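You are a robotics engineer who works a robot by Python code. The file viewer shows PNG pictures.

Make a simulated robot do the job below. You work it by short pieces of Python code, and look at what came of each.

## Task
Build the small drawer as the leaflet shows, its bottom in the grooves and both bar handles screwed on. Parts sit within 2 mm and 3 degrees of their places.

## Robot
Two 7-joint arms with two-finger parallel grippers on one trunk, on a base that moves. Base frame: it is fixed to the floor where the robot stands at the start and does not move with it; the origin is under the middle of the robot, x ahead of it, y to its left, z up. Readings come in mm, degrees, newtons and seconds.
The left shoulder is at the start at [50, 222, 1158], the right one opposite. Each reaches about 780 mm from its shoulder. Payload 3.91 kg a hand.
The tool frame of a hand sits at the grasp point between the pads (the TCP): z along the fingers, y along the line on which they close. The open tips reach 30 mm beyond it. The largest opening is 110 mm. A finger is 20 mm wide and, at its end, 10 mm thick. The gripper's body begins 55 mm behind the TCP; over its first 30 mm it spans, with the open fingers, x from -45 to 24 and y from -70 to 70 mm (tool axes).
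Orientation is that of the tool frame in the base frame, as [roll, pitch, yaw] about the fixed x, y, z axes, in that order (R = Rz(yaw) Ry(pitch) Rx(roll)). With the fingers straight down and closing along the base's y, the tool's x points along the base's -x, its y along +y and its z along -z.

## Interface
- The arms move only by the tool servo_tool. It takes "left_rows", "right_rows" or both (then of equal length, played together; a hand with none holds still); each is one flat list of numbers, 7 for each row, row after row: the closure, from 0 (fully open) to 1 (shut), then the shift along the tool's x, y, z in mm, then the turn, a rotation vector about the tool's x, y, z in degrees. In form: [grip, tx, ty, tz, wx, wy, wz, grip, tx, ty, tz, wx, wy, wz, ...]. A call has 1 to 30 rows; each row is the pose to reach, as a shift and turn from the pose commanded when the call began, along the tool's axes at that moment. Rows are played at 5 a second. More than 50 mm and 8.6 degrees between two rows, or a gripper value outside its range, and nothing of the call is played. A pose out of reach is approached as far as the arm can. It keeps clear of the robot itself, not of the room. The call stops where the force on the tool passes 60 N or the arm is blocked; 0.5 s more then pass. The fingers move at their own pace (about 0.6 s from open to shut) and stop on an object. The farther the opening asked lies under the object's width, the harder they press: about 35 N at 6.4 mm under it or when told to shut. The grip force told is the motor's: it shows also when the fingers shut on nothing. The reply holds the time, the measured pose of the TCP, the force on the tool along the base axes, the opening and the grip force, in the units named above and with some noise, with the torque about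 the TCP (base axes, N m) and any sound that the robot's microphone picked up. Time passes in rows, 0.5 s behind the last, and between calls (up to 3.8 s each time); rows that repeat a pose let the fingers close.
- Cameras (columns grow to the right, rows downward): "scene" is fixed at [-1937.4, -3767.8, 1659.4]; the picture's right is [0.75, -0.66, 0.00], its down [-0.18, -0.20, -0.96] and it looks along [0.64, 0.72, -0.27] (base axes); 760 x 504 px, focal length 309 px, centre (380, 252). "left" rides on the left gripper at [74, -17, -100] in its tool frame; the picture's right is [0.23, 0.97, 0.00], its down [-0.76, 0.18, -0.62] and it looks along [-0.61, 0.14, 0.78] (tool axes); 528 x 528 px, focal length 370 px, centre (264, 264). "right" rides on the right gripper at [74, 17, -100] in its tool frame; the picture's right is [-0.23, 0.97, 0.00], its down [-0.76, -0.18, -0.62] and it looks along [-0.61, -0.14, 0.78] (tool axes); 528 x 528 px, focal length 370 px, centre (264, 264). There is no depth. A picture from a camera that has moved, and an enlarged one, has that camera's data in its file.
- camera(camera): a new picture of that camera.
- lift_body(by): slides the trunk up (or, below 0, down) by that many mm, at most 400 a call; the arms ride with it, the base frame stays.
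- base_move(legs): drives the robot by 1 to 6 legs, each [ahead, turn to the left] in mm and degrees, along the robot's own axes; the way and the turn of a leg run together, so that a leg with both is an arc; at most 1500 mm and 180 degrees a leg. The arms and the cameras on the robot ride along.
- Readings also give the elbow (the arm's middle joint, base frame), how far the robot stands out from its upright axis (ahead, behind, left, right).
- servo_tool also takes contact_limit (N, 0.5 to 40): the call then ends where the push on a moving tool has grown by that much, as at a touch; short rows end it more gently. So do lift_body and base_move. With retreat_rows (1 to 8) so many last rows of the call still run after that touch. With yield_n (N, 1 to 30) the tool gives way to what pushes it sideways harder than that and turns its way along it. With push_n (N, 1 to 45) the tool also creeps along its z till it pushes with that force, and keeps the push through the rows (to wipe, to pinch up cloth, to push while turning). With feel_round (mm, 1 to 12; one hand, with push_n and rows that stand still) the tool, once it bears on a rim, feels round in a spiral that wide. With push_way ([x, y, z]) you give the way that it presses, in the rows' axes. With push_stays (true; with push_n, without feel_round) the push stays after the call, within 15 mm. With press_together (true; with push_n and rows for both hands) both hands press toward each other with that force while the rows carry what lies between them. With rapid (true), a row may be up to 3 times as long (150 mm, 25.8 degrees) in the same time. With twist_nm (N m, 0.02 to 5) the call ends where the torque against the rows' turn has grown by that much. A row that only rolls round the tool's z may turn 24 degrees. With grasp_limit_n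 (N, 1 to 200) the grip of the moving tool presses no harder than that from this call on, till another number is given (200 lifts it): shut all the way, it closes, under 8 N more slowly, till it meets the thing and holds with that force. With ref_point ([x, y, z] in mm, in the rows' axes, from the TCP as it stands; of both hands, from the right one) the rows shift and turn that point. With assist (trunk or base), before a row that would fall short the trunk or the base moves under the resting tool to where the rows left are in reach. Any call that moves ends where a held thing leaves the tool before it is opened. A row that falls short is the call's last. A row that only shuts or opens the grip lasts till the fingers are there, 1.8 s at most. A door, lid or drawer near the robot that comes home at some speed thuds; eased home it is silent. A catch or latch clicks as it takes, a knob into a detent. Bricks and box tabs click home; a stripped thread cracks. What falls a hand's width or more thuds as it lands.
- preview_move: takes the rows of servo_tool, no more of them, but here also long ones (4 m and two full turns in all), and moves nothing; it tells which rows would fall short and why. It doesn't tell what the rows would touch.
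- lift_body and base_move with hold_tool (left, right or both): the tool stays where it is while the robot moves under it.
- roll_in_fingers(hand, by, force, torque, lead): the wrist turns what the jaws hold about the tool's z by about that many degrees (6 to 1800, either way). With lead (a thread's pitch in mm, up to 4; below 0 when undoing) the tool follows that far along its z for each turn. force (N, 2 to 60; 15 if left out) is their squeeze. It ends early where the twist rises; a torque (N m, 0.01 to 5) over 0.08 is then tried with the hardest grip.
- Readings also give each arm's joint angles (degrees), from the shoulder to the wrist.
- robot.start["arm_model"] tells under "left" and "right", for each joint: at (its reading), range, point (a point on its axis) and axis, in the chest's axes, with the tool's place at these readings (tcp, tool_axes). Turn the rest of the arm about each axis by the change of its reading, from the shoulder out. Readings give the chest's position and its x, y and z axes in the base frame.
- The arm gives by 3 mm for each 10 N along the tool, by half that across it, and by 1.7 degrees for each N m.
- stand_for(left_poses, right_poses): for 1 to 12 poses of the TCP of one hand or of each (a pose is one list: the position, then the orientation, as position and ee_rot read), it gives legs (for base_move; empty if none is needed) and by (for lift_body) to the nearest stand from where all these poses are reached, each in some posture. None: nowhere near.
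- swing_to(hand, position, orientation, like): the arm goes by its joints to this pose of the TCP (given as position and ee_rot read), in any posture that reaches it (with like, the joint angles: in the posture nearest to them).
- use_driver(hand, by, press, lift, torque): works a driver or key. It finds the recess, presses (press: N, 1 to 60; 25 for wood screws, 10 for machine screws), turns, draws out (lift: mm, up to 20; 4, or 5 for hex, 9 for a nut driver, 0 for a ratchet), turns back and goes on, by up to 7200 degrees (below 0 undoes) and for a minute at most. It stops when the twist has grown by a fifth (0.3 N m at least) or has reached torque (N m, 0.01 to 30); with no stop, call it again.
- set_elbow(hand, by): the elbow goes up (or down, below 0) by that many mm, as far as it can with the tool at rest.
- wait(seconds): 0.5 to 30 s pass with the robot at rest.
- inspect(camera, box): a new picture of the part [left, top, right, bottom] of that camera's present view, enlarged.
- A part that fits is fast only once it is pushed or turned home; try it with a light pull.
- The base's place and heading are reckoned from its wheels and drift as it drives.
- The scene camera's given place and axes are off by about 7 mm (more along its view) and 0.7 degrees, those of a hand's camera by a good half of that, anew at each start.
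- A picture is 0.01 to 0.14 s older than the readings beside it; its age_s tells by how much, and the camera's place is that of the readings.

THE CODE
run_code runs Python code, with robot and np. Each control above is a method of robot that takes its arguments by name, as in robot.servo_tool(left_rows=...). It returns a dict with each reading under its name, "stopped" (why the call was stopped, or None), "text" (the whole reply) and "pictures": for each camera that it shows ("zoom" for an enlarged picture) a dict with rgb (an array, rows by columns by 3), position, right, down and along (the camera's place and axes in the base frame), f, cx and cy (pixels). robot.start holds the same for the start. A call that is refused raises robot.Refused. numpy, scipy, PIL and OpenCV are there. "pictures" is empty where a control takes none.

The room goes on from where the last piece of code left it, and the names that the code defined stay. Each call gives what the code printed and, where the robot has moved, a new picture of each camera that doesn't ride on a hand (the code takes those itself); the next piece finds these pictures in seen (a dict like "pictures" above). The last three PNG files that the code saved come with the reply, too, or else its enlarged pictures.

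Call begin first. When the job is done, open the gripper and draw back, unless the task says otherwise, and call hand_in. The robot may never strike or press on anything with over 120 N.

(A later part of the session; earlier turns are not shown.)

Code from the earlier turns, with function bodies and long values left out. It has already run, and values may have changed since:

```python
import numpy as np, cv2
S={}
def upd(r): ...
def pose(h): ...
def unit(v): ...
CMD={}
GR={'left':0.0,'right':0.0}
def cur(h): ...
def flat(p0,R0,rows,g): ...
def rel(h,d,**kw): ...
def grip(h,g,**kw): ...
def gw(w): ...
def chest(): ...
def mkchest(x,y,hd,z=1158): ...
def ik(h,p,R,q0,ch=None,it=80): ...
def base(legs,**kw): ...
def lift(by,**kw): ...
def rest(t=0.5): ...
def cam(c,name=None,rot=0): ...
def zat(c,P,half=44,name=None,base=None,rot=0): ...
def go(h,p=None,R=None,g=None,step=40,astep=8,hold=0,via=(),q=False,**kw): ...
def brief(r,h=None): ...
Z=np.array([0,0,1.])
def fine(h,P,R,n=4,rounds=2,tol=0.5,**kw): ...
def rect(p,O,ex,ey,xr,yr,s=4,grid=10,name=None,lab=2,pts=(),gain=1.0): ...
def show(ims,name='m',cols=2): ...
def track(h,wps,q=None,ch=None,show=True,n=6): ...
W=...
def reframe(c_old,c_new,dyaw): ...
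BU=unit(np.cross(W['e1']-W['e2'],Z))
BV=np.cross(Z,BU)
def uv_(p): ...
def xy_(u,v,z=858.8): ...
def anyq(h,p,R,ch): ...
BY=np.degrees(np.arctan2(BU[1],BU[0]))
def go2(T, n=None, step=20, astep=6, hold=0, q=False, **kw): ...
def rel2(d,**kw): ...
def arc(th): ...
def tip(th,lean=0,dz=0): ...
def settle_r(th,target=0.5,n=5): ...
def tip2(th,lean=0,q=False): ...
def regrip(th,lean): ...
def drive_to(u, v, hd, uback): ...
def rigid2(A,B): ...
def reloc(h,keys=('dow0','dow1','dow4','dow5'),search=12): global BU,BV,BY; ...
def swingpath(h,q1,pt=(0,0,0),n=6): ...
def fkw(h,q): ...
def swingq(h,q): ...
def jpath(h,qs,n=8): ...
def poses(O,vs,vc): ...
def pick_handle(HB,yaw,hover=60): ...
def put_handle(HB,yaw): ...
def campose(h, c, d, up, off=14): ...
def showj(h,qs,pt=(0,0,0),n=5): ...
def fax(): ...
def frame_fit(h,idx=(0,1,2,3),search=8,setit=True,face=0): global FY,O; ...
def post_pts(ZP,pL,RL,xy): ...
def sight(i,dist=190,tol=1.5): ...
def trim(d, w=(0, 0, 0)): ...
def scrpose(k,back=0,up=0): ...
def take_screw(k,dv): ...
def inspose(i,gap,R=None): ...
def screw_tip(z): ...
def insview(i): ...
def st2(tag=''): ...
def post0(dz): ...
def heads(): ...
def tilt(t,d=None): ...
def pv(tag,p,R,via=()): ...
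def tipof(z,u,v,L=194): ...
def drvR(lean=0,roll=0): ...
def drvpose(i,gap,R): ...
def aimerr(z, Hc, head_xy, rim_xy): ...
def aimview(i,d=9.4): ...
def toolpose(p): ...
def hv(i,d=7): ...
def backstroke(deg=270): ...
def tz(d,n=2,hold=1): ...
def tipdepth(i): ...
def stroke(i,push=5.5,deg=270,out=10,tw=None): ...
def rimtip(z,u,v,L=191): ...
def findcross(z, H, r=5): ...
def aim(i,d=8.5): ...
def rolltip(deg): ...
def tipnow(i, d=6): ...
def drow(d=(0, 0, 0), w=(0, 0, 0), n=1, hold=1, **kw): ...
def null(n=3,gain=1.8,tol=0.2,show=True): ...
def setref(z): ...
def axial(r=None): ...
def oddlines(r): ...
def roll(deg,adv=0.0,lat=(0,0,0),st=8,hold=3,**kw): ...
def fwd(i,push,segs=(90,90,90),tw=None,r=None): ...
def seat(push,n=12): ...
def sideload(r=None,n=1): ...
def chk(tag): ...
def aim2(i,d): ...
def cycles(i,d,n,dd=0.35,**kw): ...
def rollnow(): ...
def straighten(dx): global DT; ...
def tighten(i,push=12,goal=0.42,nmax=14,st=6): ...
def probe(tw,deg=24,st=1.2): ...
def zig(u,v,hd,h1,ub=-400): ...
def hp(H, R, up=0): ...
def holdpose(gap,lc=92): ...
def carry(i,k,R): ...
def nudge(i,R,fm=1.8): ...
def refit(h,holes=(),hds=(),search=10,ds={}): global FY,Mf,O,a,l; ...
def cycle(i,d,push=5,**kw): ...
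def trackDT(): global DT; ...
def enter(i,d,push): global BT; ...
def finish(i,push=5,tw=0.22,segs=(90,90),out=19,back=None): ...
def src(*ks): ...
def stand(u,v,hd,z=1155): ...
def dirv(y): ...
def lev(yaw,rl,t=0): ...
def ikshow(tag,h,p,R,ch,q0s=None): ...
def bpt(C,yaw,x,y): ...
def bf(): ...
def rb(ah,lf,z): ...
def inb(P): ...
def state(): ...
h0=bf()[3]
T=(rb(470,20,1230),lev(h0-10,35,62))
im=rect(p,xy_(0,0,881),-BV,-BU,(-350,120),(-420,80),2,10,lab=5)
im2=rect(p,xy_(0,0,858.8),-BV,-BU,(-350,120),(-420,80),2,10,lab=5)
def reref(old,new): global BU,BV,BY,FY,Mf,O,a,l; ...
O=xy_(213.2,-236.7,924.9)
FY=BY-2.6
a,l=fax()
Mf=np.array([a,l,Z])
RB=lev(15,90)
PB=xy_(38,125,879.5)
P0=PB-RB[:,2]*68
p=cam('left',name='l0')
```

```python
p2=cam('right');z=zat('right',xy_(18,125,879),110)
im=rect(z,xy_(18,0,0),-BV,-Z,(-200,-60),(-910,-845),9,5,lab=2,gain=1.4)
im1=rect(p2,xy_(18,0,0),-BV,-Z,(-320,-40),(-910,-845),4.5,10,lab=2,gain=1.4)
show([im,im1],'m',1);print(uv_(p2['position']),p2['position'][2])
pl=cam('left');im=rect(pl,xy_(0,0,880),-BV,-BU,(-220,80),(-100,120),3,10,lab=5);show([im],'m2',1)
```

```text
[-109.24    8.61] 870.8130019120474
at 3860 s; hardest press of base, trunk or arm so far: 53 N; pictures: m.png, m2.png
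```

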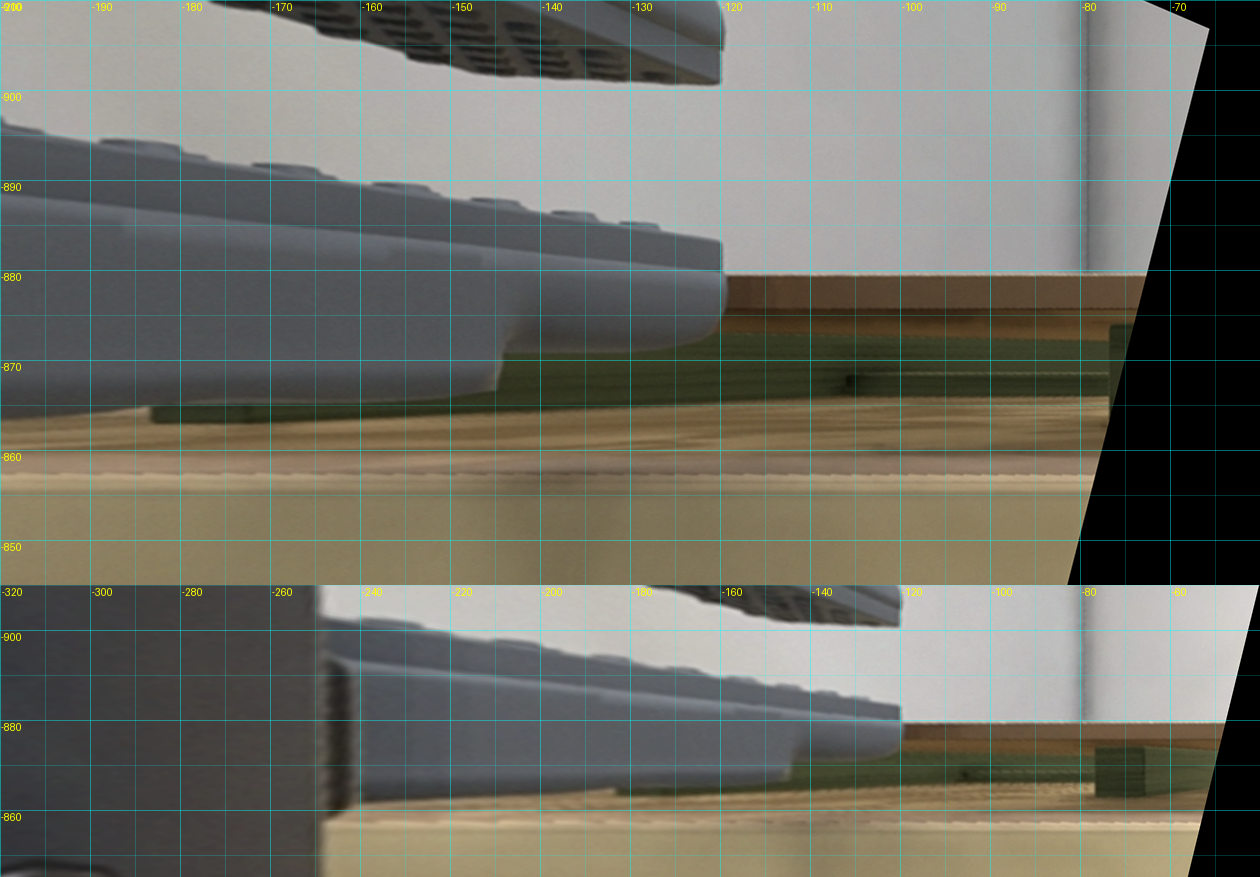

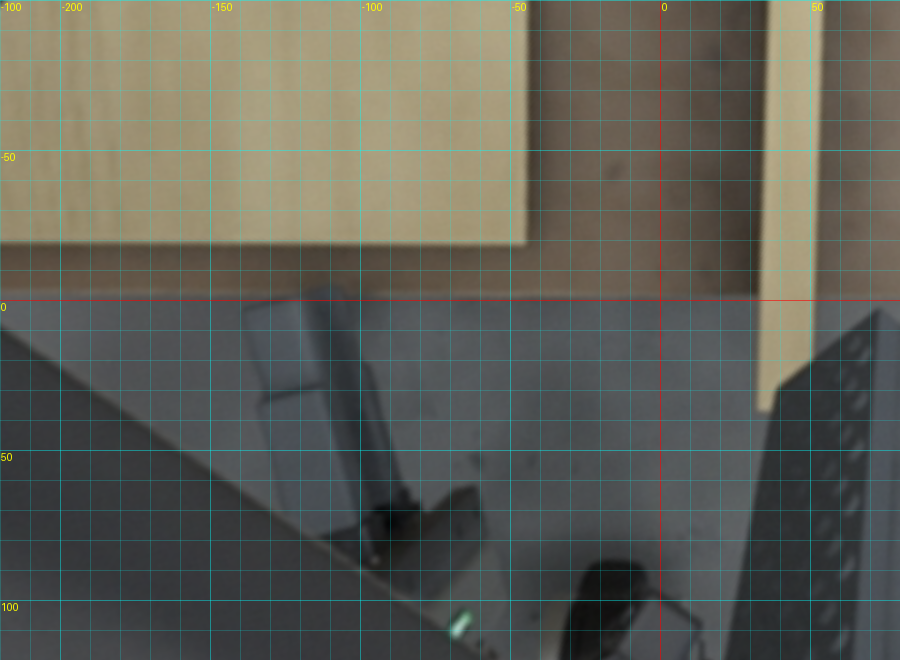

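```python
def edgeview(u=18,vr=(-190,-90),zr=(-900,-850),s=11):
    z=zat('right',xy_(u,-(vr[0]+vr[1])/2,876),90)
    return rect(z,xy_(u,0,0),-BV,-Z,vr,zr,s,5,lab=2,gain=1.4)
fine('right',P0+Z*(-0.8),RB)
im1=edgeview();print(pose('right')[0][2])
rel('right',RB[:,2]*19,contact_limit=2.5,step=5)
im2=edgeview();print(uv_(pose('right')[0]),pose('right')[0][2])
show([im1,im2],'m',1)
```

```text
fine right last err [ 0.37 -0.89 -0.92] 0.28 deg
879.5
R [408.8, 106.2, 879.2] [-89.7, -0.2, -80.5] F [-0.4, -0.4, 0.8] T [-0.03, -0.01, -0.02] w 13.8 g 0.1
[ -9.6  112.47] 879.2
at 3872 s; hardest press of base, trunk or arm so far: 53 N; pictures: scene, m.png
```

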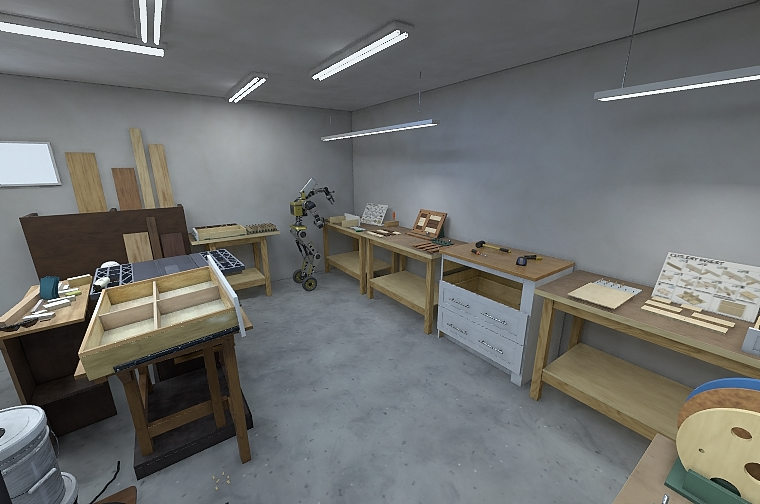

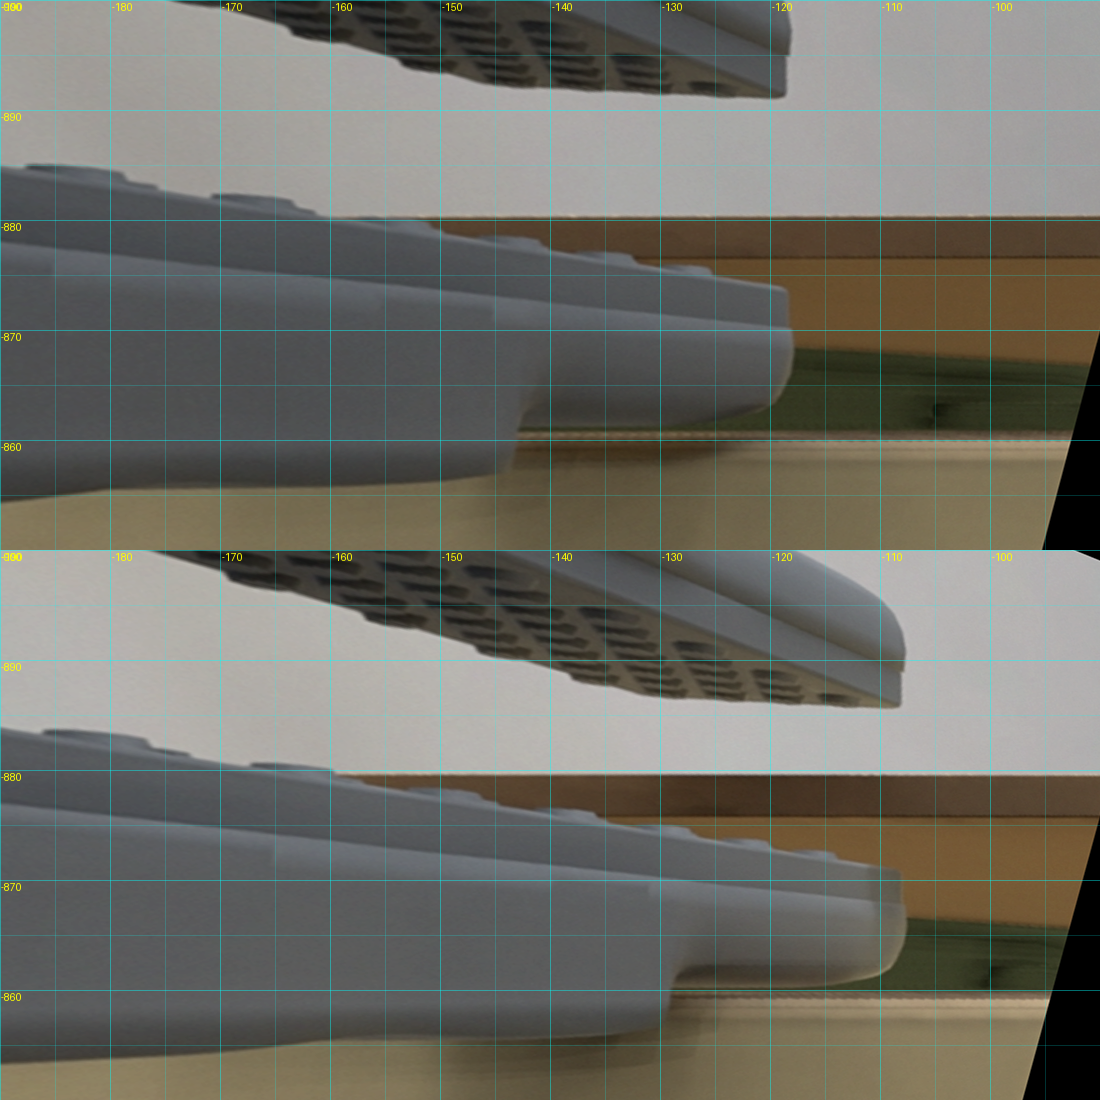

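```python
rel('right',[0,0,4.0]);im1=edgeview();print(pose('right')[0][2])
r=rel('right',RB[:,2]*20,contact_limit=2.5,step=5)
im2=edgeview();print(uv_(pose('right')[0]),pose('right')[0][2])
show([im1,im2],'m',1)
```

```text
R [409.8, 105.7, 882.5] [-89.9, -0.2, -80.5] F [-0.4, 0.2, -1.5] T [0.02, 0.04, 0.03] w 13.9 g 0.7
882.5
R [429.2, 111.2, 884.9] [-89.8, -0.3, -80.5] F [-0.5, -0.2, -1.2] T [-0.01, 0.03, -0.02] w 13.9 g 0.6
[ 10.23 119.41] 884.9
at 3874 s; hardest press of base, trunk or arm so far: 53 N; pictures: scene, m.png
```

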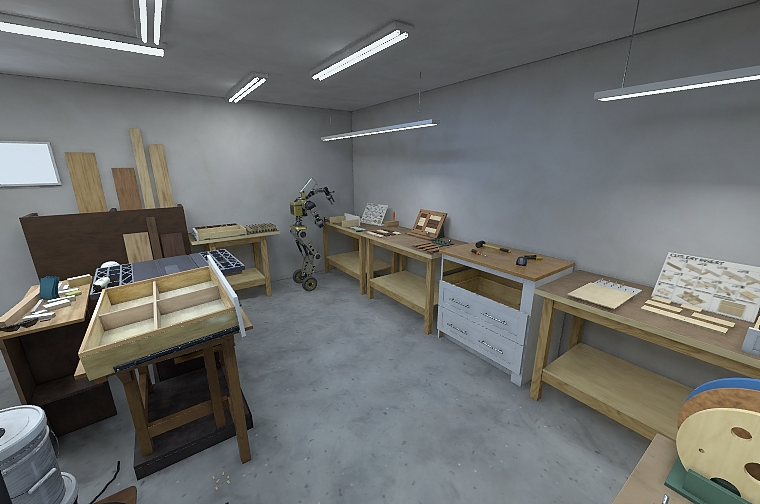

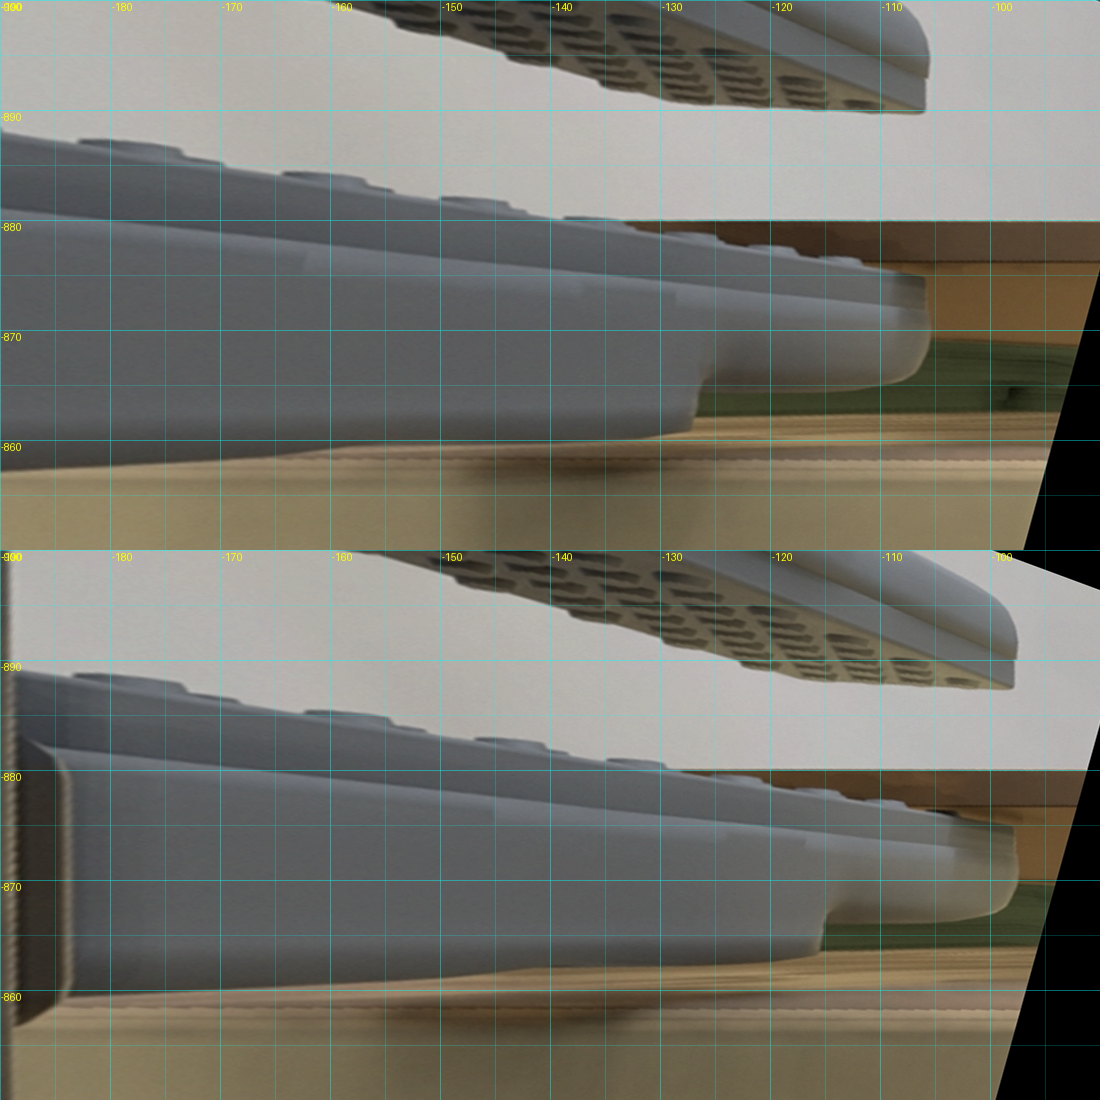

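```python
p0=pose('right')[0].copy()
# close while sinking so that the lower pad stays about level
R_=cur('right')[1];rows=[]
for w,dz in ((10,-2.2),(6.5,-4.0),(0,-5.2),(0,-5.2),(0,-5.2),(0,-5.2)):
    rows+=[gw(w) if w else 1.0]+list(map(float,R_.T@(Z*dz)))+[0,0,0]
r=upd(robot.servo_tool(right_rows=rows,grasp_limit_n=12));GR['right']=1.0;CMD.pop('right',None);brief(r,'right')
im1=edgeview(u=36);pl=cam('left')
show([im1,rect(pl,xy_(0,0,880),-BV,-BU,(-220,80),(-100,120),3,10,lab=5)],'m',1)
```

```text
R [429.0, 110.8, 878.7] [-90.0, 0.1, -80.7] F [-0.1, 0.3, -0.4] T [-0.02, 0.04, -0.01] w 3.9 g 11.0
at 3876 s; hardest press of base, trunk or arm so far: 53 N; pictures: scene, m.png
```

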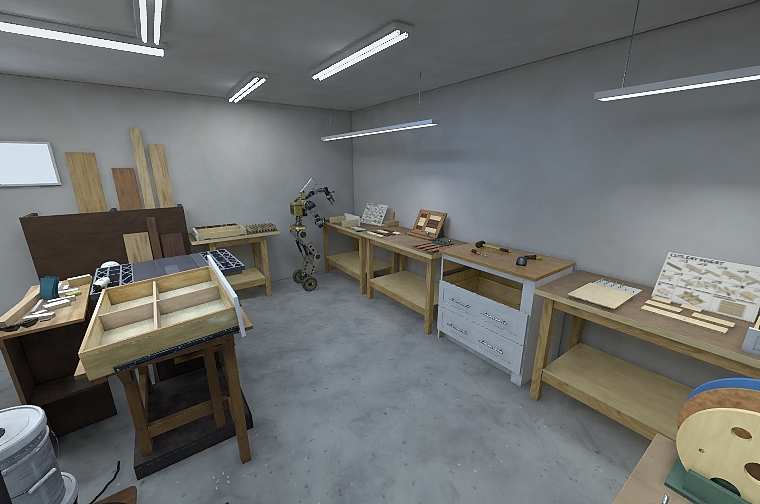

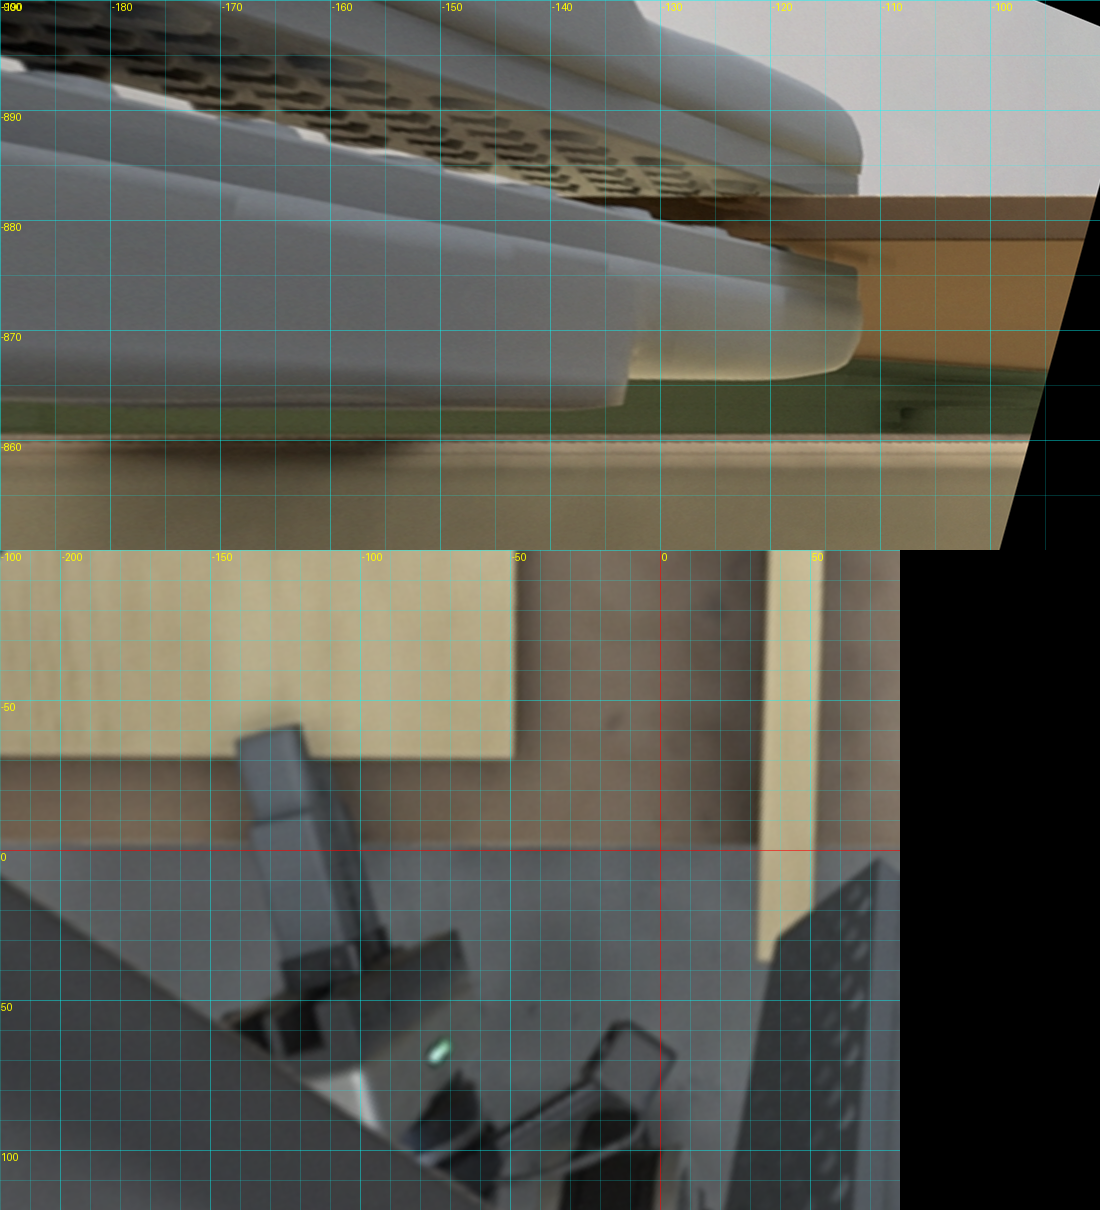

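```python
pv('pull',pose('right')[0]-BU*72,RB)
r=rel('right',-BU*72,contact_limit=5,step=8)
pl=cam('left');state()
show([edgeview(u=-41),rect(pl,xy_(0,0,880),-BV,-BU,(-220,80),(-100,120),3,10,lab=5)],'m',1)
```

```text
pull : every row is in reach
R [357.3, 116.0, 878.8] [-90.0, 0.0, -80.8] F [0.3, -0.1, 0.0] T [-0.04, 0.06, -0.07] w 3.9 g 11.3
base uv [-434.  -36.] hd -0.7 chest 1159 out [525.0, 293.0, 366.0, 293.0]
  left tcp uv [ 37.4 -20.8] 1166.8 rel [ 471.   21. 1167.] elbow rel [ 308.  313. 1282.] q [115, 21, -87, 97, -91, 88, 32]
  right tcp uv [-61.8 117.3] 878.8 rel [371. 158. 879.] elbow rel [ 149. -179.  882.] q [19, -4, -83, 86, -70, -68, -3]
at 3879 s; hardest press of base, trunk or arm so far: 53 N; pictures: scene, m.png
```

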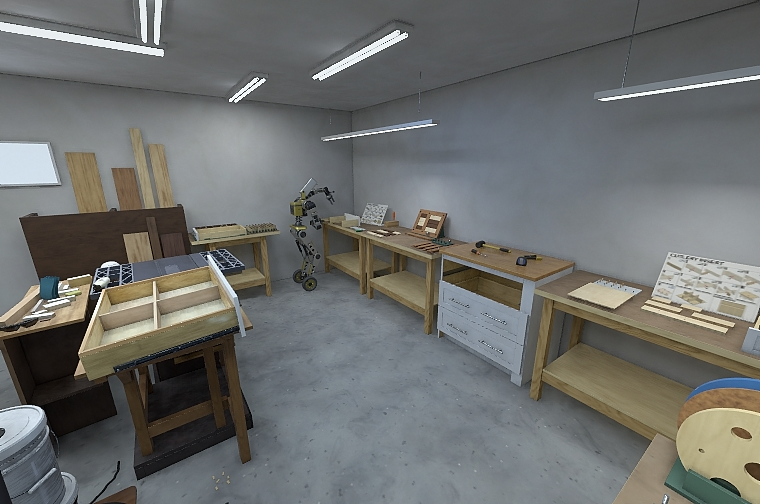

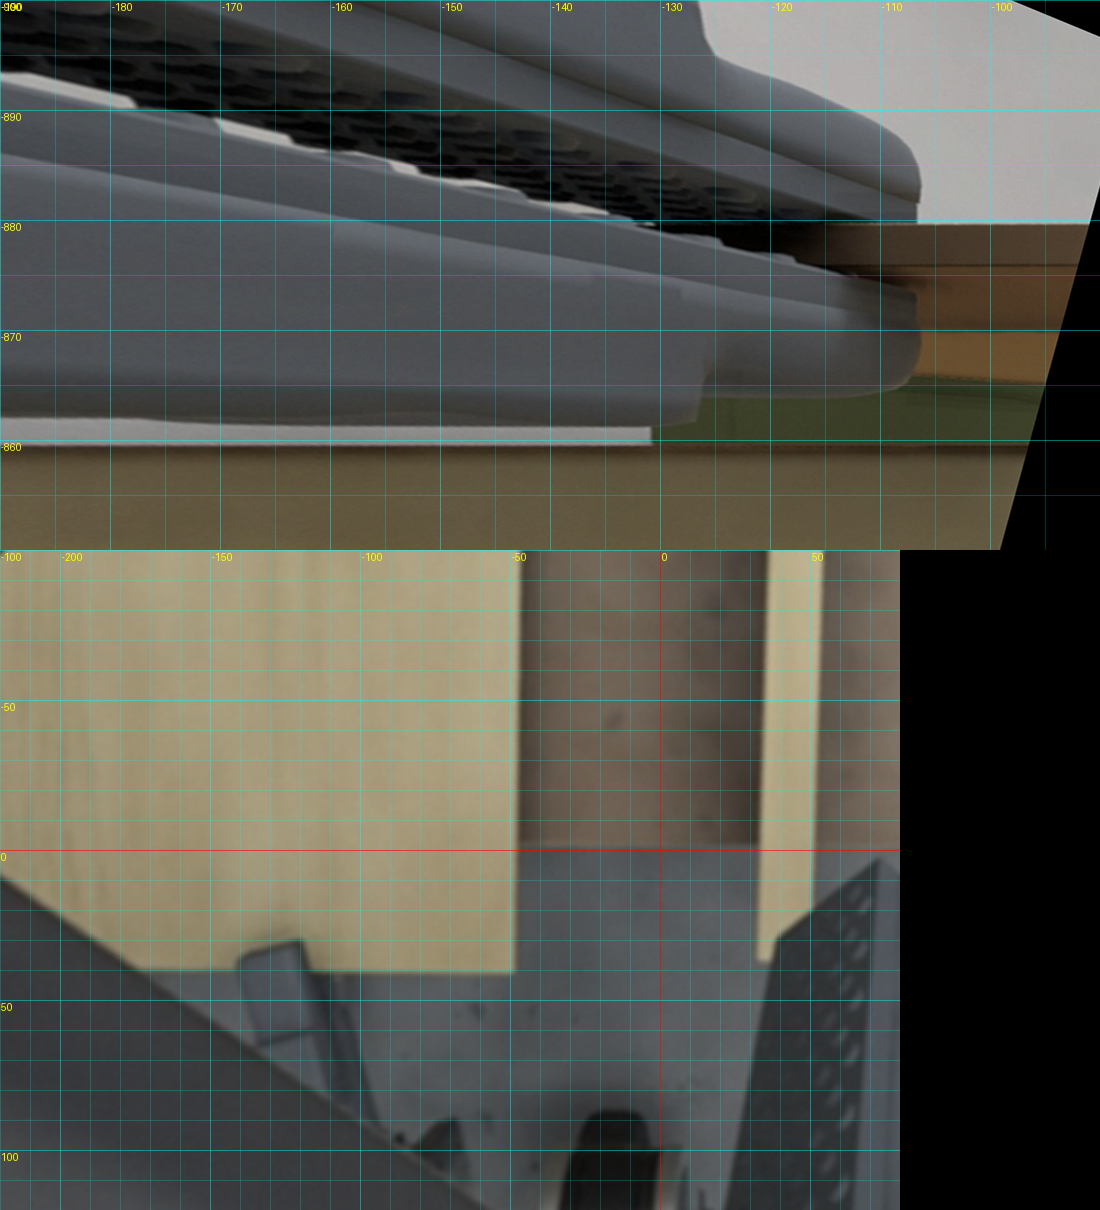

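```python
rel('right',[0,0,-0.8]);grip('right',gw(10.5))
r=rel('right',RB[:,2]*54,contact_limit=2.5,step=8)
print(uv_(pose('right')[0]))
if not r['stopped']:
    grip('right',1.0,grasp_limit_n=18);grip('right',1.0,grasp_limit_n=200)
    rel('right',[0,0,25],step=8);brief(rest(1.0),'right')
pl=cam('left',name='l0');pr=cam('right',name='r0')
```

```text
R [357.3, 116.0, 878.8] [-90.0, 0.0, -80.8] F [0.5, -0.5, 0.5] T [0.01, 0.0, -0.08] w 3.7 g 11.3
R [357.2, 116.2, 878.8] [-90.0, 0.0, -80.8] F [-0.9, 0.7, 0.6] T [-0.01, 0.0, 0.03] w 10.7 g 0.2
R [409.8, 126.6, 876.6] [-90.0, 0.0, -80.8] F [0.4, 0.0, -0.1] T [0.01, -0.02, 0.02] w 10.7 g 0.1
[-10.56 132.88]
R [409.5, 126.8, 877.8] [-89.9, 0.0, -80.8] F [1.2, -0.1, 2.0] T [-0.01, -0.02, 0.03] w 3.9 g 18.3
R [409.5, 126.8, 877.7] [-89.9, 0.0, -80.8] F [0.2, -0.5, 3.0] T [-0.01, 0.05, -0.02] w 3.9 g 35.4
R [409.6, 125.8, 902.8] [-90.1, 0.1, -80.4] F [-0.1, -0.1, -3.4] T [-0.1, 0.47, -0.01] w 3.9 g 35.0
R [409.3, 127.3, 903.2] [-90.0, 0.2, -80.4] F [-1.2, -0.4, -3.1] T [-0.05, 0.44, 0.01] w 3.9 g 34.8
at 3888 s; hardest press of base, trunk or arm so far: 53 N; pictures: scene, l0.png, r0.png
```

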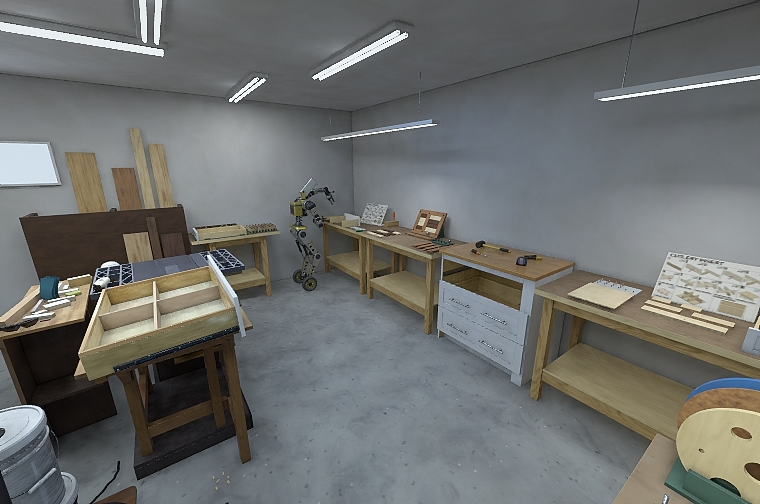

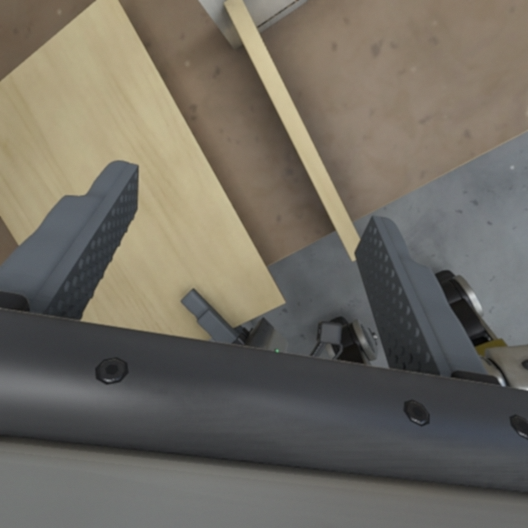

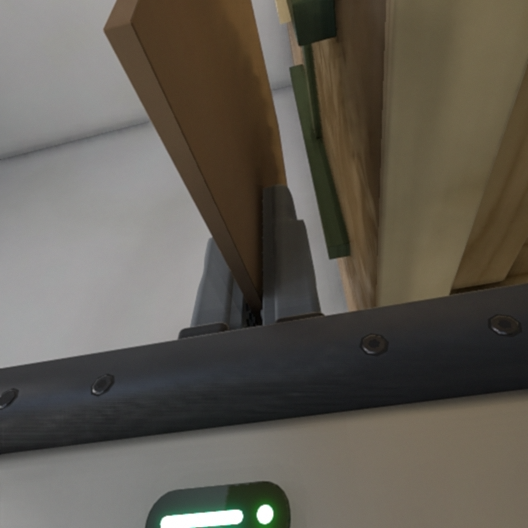

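```python
pR,RR=pose('right')
CB=xy_(139.5,175,pR[2]);XB=dirv(-0.4)
BR_t=RR.T@(CB-pR);BR_R=RR.T@np.column_stack([XB,np.cross(Z,XB),Z]);print(BR_t)
def bcorn(p,R,t=None,Rb=None):
    t=BR_t if t is None else t;Rb=BR_R if Rb is None else Rb
    return [p+R@(t+Rb@np.array([sx*180,sy*127.5,0])) for sx,sy in ((-1,-1),(1,-1),(1,1),(-1,1))]
lift(70)
h0=bf()[3];pR,RR=cur('right')
T1=(pR+Z*62,RR);T2=(rb(410,-100,1035),lev(h0+45,90))
track('right',[T1,T2]);pv('x',*T2,via=[T1]);print([inb(c) for c in bcorn(*T2)])
go('right',*T2,via=[T1],step=25,astep=5);state()
legs=zig(-680,-480,0,-90,ub=-440);print(legs)
```

```text
[ -0.77   0.   156.23]
L [443.0, -30.6, 1234.9] [-163.0, -22.7, -54.6] F [-0.5, -0.3, 0.1] T [0.0, 0.0, -0.01] w 89.4 g 0.0
R [409.7, 125.4, 972.1] [-90.1, 0.1, -80.3] F [-0.4, 0.6, -2.3] T [-0.05, 0.49, -0.01] w 3.9 g 35.0
chest [-26.2, 1.1, 1229.9] [-471.0, 11.0]
    [ 410.  125. 1034.] m15 [ 29.  -8. -77.  92. -56. -68. -16.] [ 150. -180.  977.]
    [ 369. -145. 1035.] m16 [ 15.  59. -51. 127. -63. -13.  20.] [  28. -476. 1071.]
x : every row is in reach
[array([ 426., -189., 1035.]), array([ 739.,  -11., 1036.]), array([ 614.,  211., 1035.]), array([ 300.,   33., 1034.])]
R [367.9, -143.7, 1036.3] [-90.0, -0.5, -51.6] F [0.7, 0.3, -2.6] T [-0.28, 0.36, 0.01] w 3.9 g 35.0
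base uv [-434.  -36.] hd -0.7 chest 1230 out [525.0, 293.0, 366.0, 538.0]
  left tcp uv [ 38.5 -20.4] 1236.1 rel [ 473.   21. 1236.] elbow rel [ 310.  310. 1351.] q [115, 21, -87, 97, -91, 88, 32]
  right tcp uv [ -26.3 -140.2] 1036.3 rel [ 409.  -99. 1036.] elbow rel [ 113. -468. 1074.] q [18, 59, -54, 128, -62, -15, 19]
turn points [-440.  -36.] [-440. -480.]
[[-5.7, 0.0], [0.0, -89.3], [443.8, 0.0], [0.0, 90.0], [-240.0, 0.0]]
at 3893 s; hardest press of base, trunk or arm so far: 53 N; pictures: scene
```

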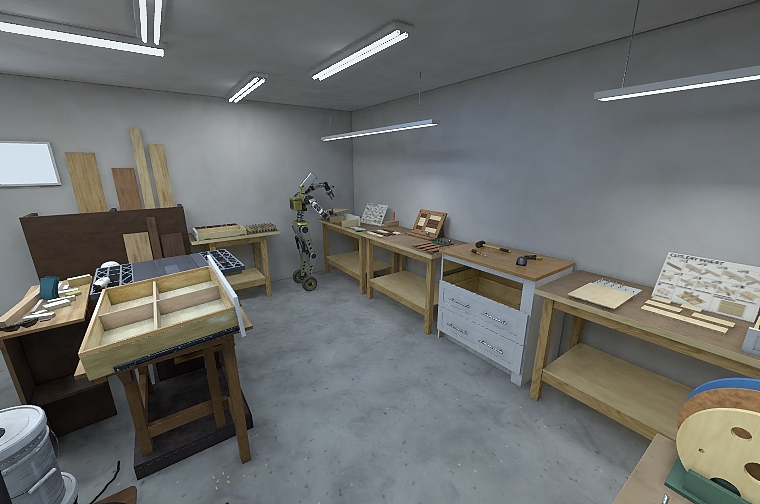

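```python
base([[0,-64],[120,0],[0,-25],[335,0],[0,90],[-290,0]]);state()
pl=cam('left',name='l0')
```

```text
L [162.1, -445.8, 1236.5] [-163.1, -22.7, -55.4] F [0.9, -0.1, -0.6] T [-0.01, -0.02, 0.02] w 89.4 g 0.1
R [84.7, -557.0, 1038.4] [-90.1, -0.4, -52.3] F [0.0, -0.6, -2.9] T [-0.27, 0.4, 0.03] w 3.9 g 34.9
base [-304.5, -406.7, -7.2] [-306.1, -408.5, 1229.5] [524.0, 293.0, 366.0, 539.0]
base uv [-670. -467.] hd -1.7 chest 1230 out [524.0, 293.0, 366.0, 539.0]
  left tcp uv [-202.1 -460.7] 1236.5 rel [ 468.   20. 1236.] elbow rel [ 306.  306. 1348.] q [115, 21, -87, 97, -91, 88, 32]
  right tcp uv [-268.5 -578.8] 1038.4 rel [ 405. -100. 1038.] elbow rel [ 107. -470. 1074.] q [18, 59, -54, 128, -61, -15, 18]
at 3906 s; hardest press of base, trunk or arm so far: 53 N; pictures: scene, l0.png
```

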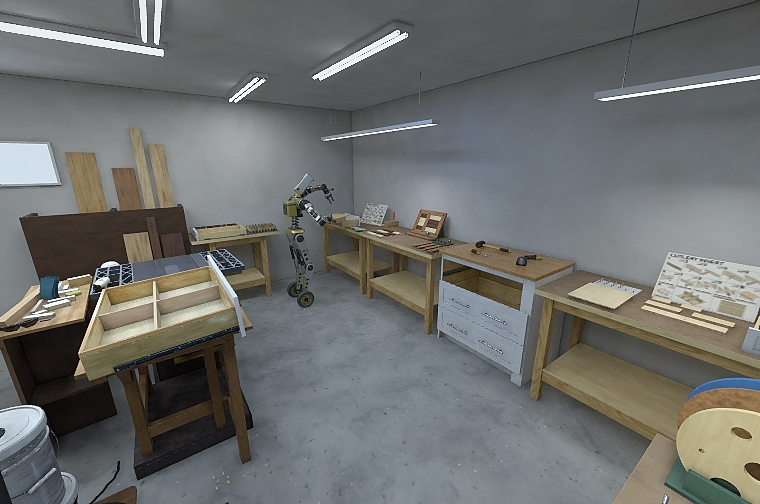

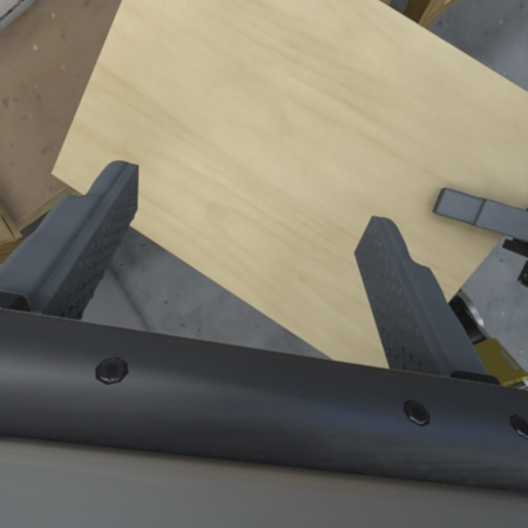

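```python
pR,RR=pose('right');CB=pR+RR@BR_t;MB=RR@BR_R
yb=np.degrees(np.arctan2(MB[1,0],MB[0,0]))-BY;print('board yaw',yb,'normal',MB[:,2].round(4))
im=rect(pl,CB+Z*2,MB[:,0],-MB[:,1],(-200,200),(-150,150),2.5,10,lab=5);show([im],'m',1)
RLg=lev(yb-90,-90);PLg=CB+MB[:,1]*(127.5-28);PL0=PLg-RLg[:,2]*85
T1=(rb(450,200,1220),lev(yb-70,-25,35));T2=(PL0+Z*90,lev(yb-90,-80,5))
track('left',[T1,T2,(PL0,RLg),(PLg,RLg)])
def pvh(h,tag,p,R,via=()):
    p0,R0=cur(h);rows=list(via)+[(np.array(p,float),R)]
    r=robot.preview_move(**{h+'_rows':flat(p0,R0,rows,GR[h])});print(tag,':',r['text'].replace('\n',' | ')[:420])
pvh('left','x',PL0,RLg,via=[T1,T2])
ikshow('g','left',PLg,RLg,chest())
```

```text
board yaw 27.700163982409098 normal [-0.01  0.01  1.  ]
    [ 167. -265. 1220.] m20 [ 97.  75. -77. 124. -87.  52.  38.] [-100.   74. 1246.]
    [ 138. -290. 1127.] m20 [ 54.  80. -69. 122.  -1.  19. -24.] [-134.   86. 1195.]
    [ 138. -290. 1037.] m26 [ 34.  72. -65. 112.  17.  28. -47.] [-126.   72. 1144.]
    [ 170. -369. 1037.] m34 [ 42.  57. -69. 107.  13.  17. -43.] [ -75.   28. 1104.]
x : every row is in reach
g left 
     m37 [ 30.  53. -52. 107. -21.  17. -15.] elbow uv [-502.  -23.] 1070
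     m37 [ 25.  50. -45. 107. -36.  20.  -2.] elbow uv [-512.  -31.] 1052
     m37 [  69.   58. -102.  107. -125.  -25.  103.] elbow uv [-449.  -10.] 1163
at 3906 s; hardest press of base, trunk or arm so far: 53 N; pictures: scene, m.png
```

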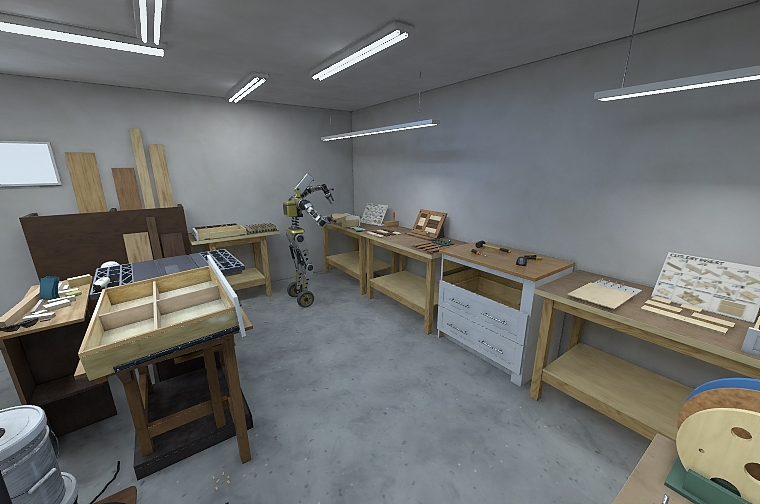

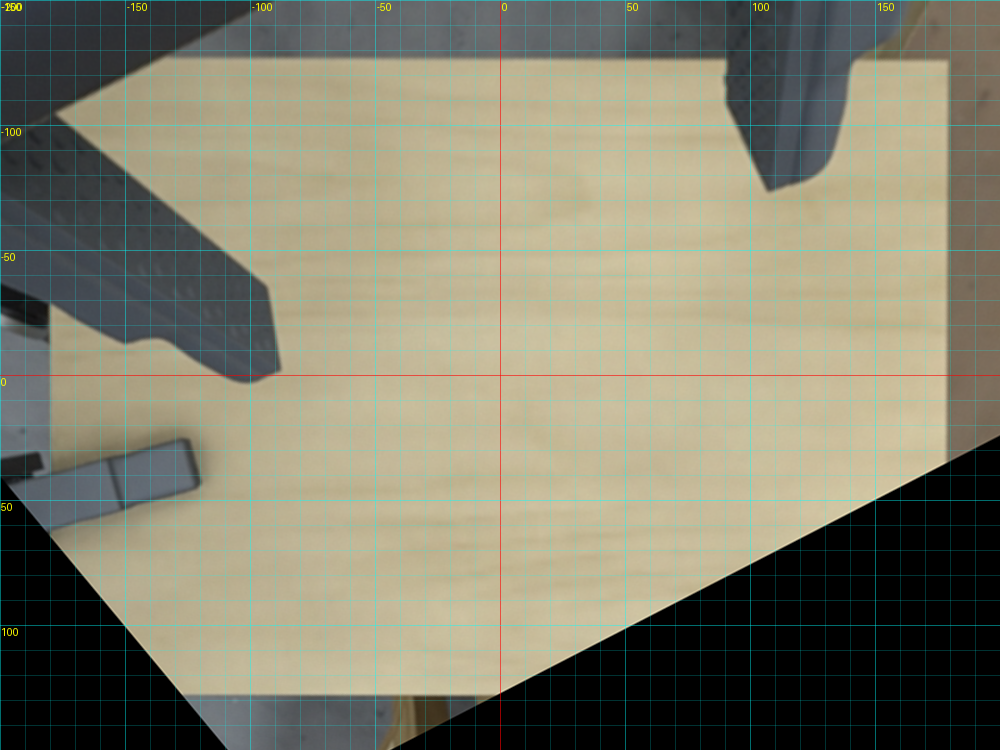

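```python
go('left',*T1,g=gw(36))
RLp=lev(yb-80,-90);PLp=PL0-RLg[:,2]*10+Z*25
q,ok,el=ik('left',PLp,RLp,[62,70,-100,112,-110,-25,85]);print(ok,q.round(0),inb(el))
for p,R in jpath('left',[q],6): print(inb(p),(MB.T@(p-CB)).round(0),R[:,2].round(2))
track('left',[(PL0,RLg),(PLg,RLg)],q=q)
```

```text
L [164.1, -264.6, 1218.6] [148.7, -48.2, -8.5] F [-0.2, 0.2, -0.8] T [-0.01, -0.01, -0.01] w 36.0 g 0.1
True [  66.   79. -101.  122. -117.  -26.   93.] [ 118.  508. 1195.]
[ 468.  194. 1191.] [ 48. 182. 155.] [ 0.57 -0.66 -0.48]
[ 477.  189. 1163.] [ 54. 173. 127.] [ 0.59 -0.71 -0.39]
[ 477.  185. 1135.] [ 52. 170.  98.] [ 0.59 -0.75 -0.3 ]
[ 467.  183. 1108.] [ 42. 173.  71.] [ 0.58 -0.79 -0.2 ]
[ 448.  181. 1083.] [ 24. 181.  47.] [ 0.56 -0.82 -0.1 ]
[ 420.  180. 1062.] [ -0. 194.  26.] [ 0.53 -0.85 -0.  ]
    [ 138. -290. 1037.] m24 [  69.   73. -105.  112. -140.  -33.  115.] [ -98.   70. 1187.]
    [ 170. -369. 1037.] m30 [  66.   59.  -98.  107. -128.  -24.  105.] [ -44.   28. 1156.]
at 3908 s; hardest press of base, trunk or arm so far: 53 N; pictures: scene
```

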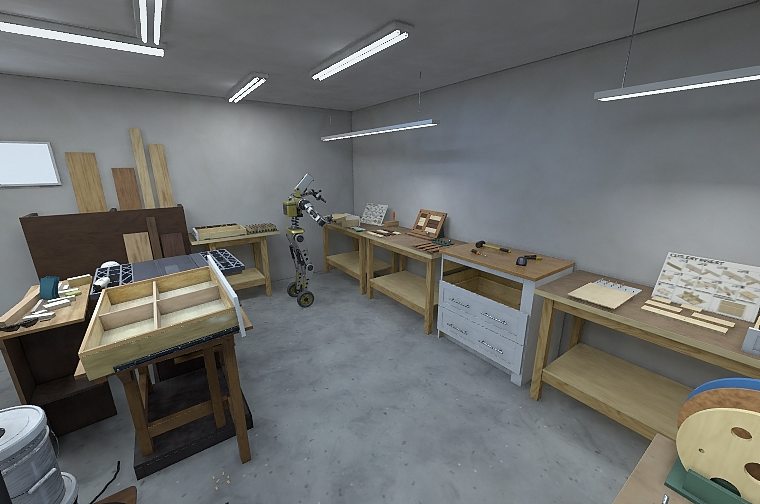

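```python
swingq('left',q)
go('left',PL0+RLg[:,2]*10,RLg);state()
pl=cam('left',name='l0')
E=CB+MB[:,1]*127.5
im=rect(pl,E,-MB[:,0],-Z,(-60,190),(-40,40),5,10,lab=2);show([im],'m',1)
```

```text
L [133.9, -279.6, 1062.0] [89.8, 0.0, 32.3] F [-0.6, 0.0, -0.3] T [0.02, 0.01, -0.01] w 36.0 g 0.0
  q [67.2, 78.6, -101.6, 121.8, -117.1, -25.9, 93.2]
L [140.8, -299.8, 1037.1] [90.0, 0.2, 21.8] F [1.0, -0.5, -0.3] T [0.0, 0.01, 0.01] w 36.0 g 0.1
base uv [-671. -467.] hd -1.7 chest 1227 out [465.0, 293.0, 563.0, 540.0]
  left tcp uv [-237.3 -317.4] 1037.1 rel [ 429.  162. 1037.] elbow rel [ 154.  493. 1184.] q [72, 71, -108, 112, -137, -33, 113]
  right tcp uv [-269.1 -580.6] 1035.6 rel [ 405. -102. 1036.] elbow rel [ 107. -473. 1076.] q [17, 60, -53, 128, -61, -14, 19]
at 3911 s; hardest press of base, trunk or arm so far: 53 N; pictures: scene, l0.png, m.png
```

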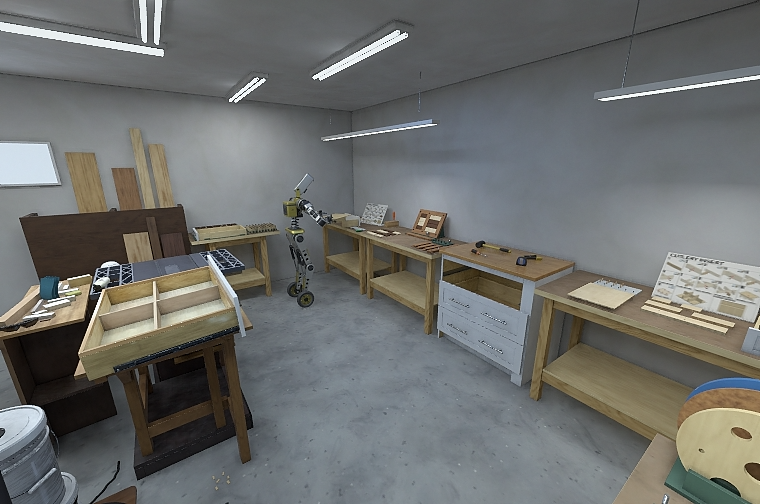

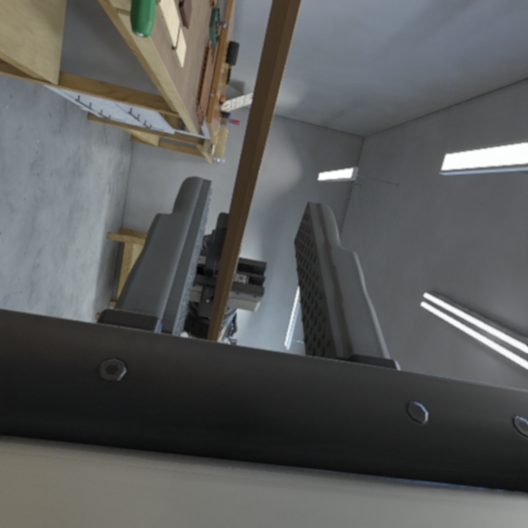

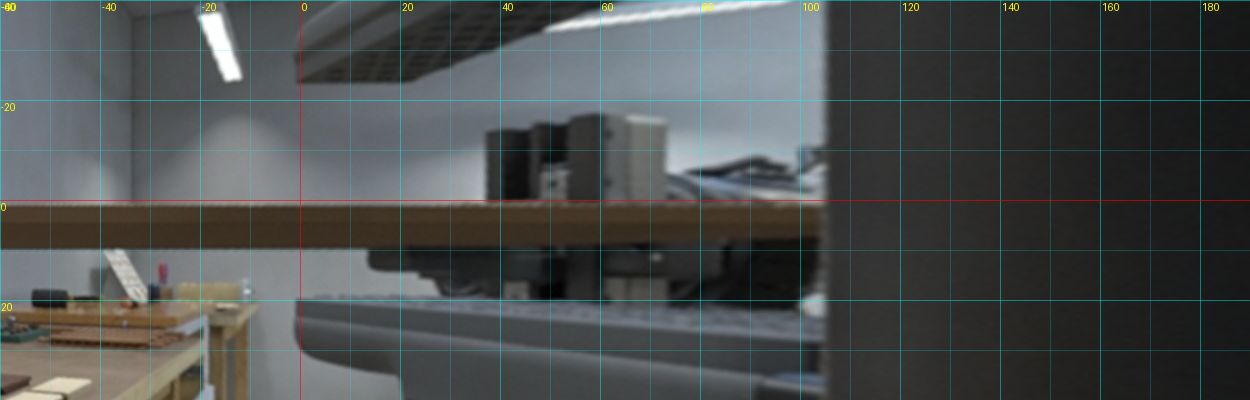

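```python
PLg2=PLg.copy();PLg2[2]=E[2]-3
go('left',PLg2,RLg,contact_limit=3,step=10)
grip('left',gw(12))
z=zat('left',pose('left')[0]+RLg[:,0]*25-RLg[:,2]*28,80)
im=rect(z,pose('left')[0]-RLg[:,2]*28,-MB[:,0],-Z,(-60,10),(-15,15),16,1,lab=5,gain=1.5);show([im],'m',1)
brief(rest())
```

```text
L [170.7, -370.1, 1033.7] [90.1, 0.0, 22.1] F [1.5, -0.6, -0.3] T [-0.01, 0.0, 0.01] w 36.0 g 0.0
L [170.9, -370.1, 1033.5] [90.1, 0.0, 22.1] F [1.5, 1.3, -0.3] T [0.03, 0.03, 0.02] w 12.1 g 0.0
L [170.9, -370.2, 1033.6] [90.1, 0.0, 22.1] F [0.5, 1.3, -0.5] T [0.0, -0.03, -0.01] w 12.1 g 0.1
R [83.9, -558.8, 1035.6] [-90.1, -0.3, -52.5] F [0.4, 0.4, -3.1] T [-0.3, 0.39, 0.03] w 3.9 g 35.8
at 3916 s; hardest press of base, trunk or arm so far: 53 N; pictures: scene, m.png
```

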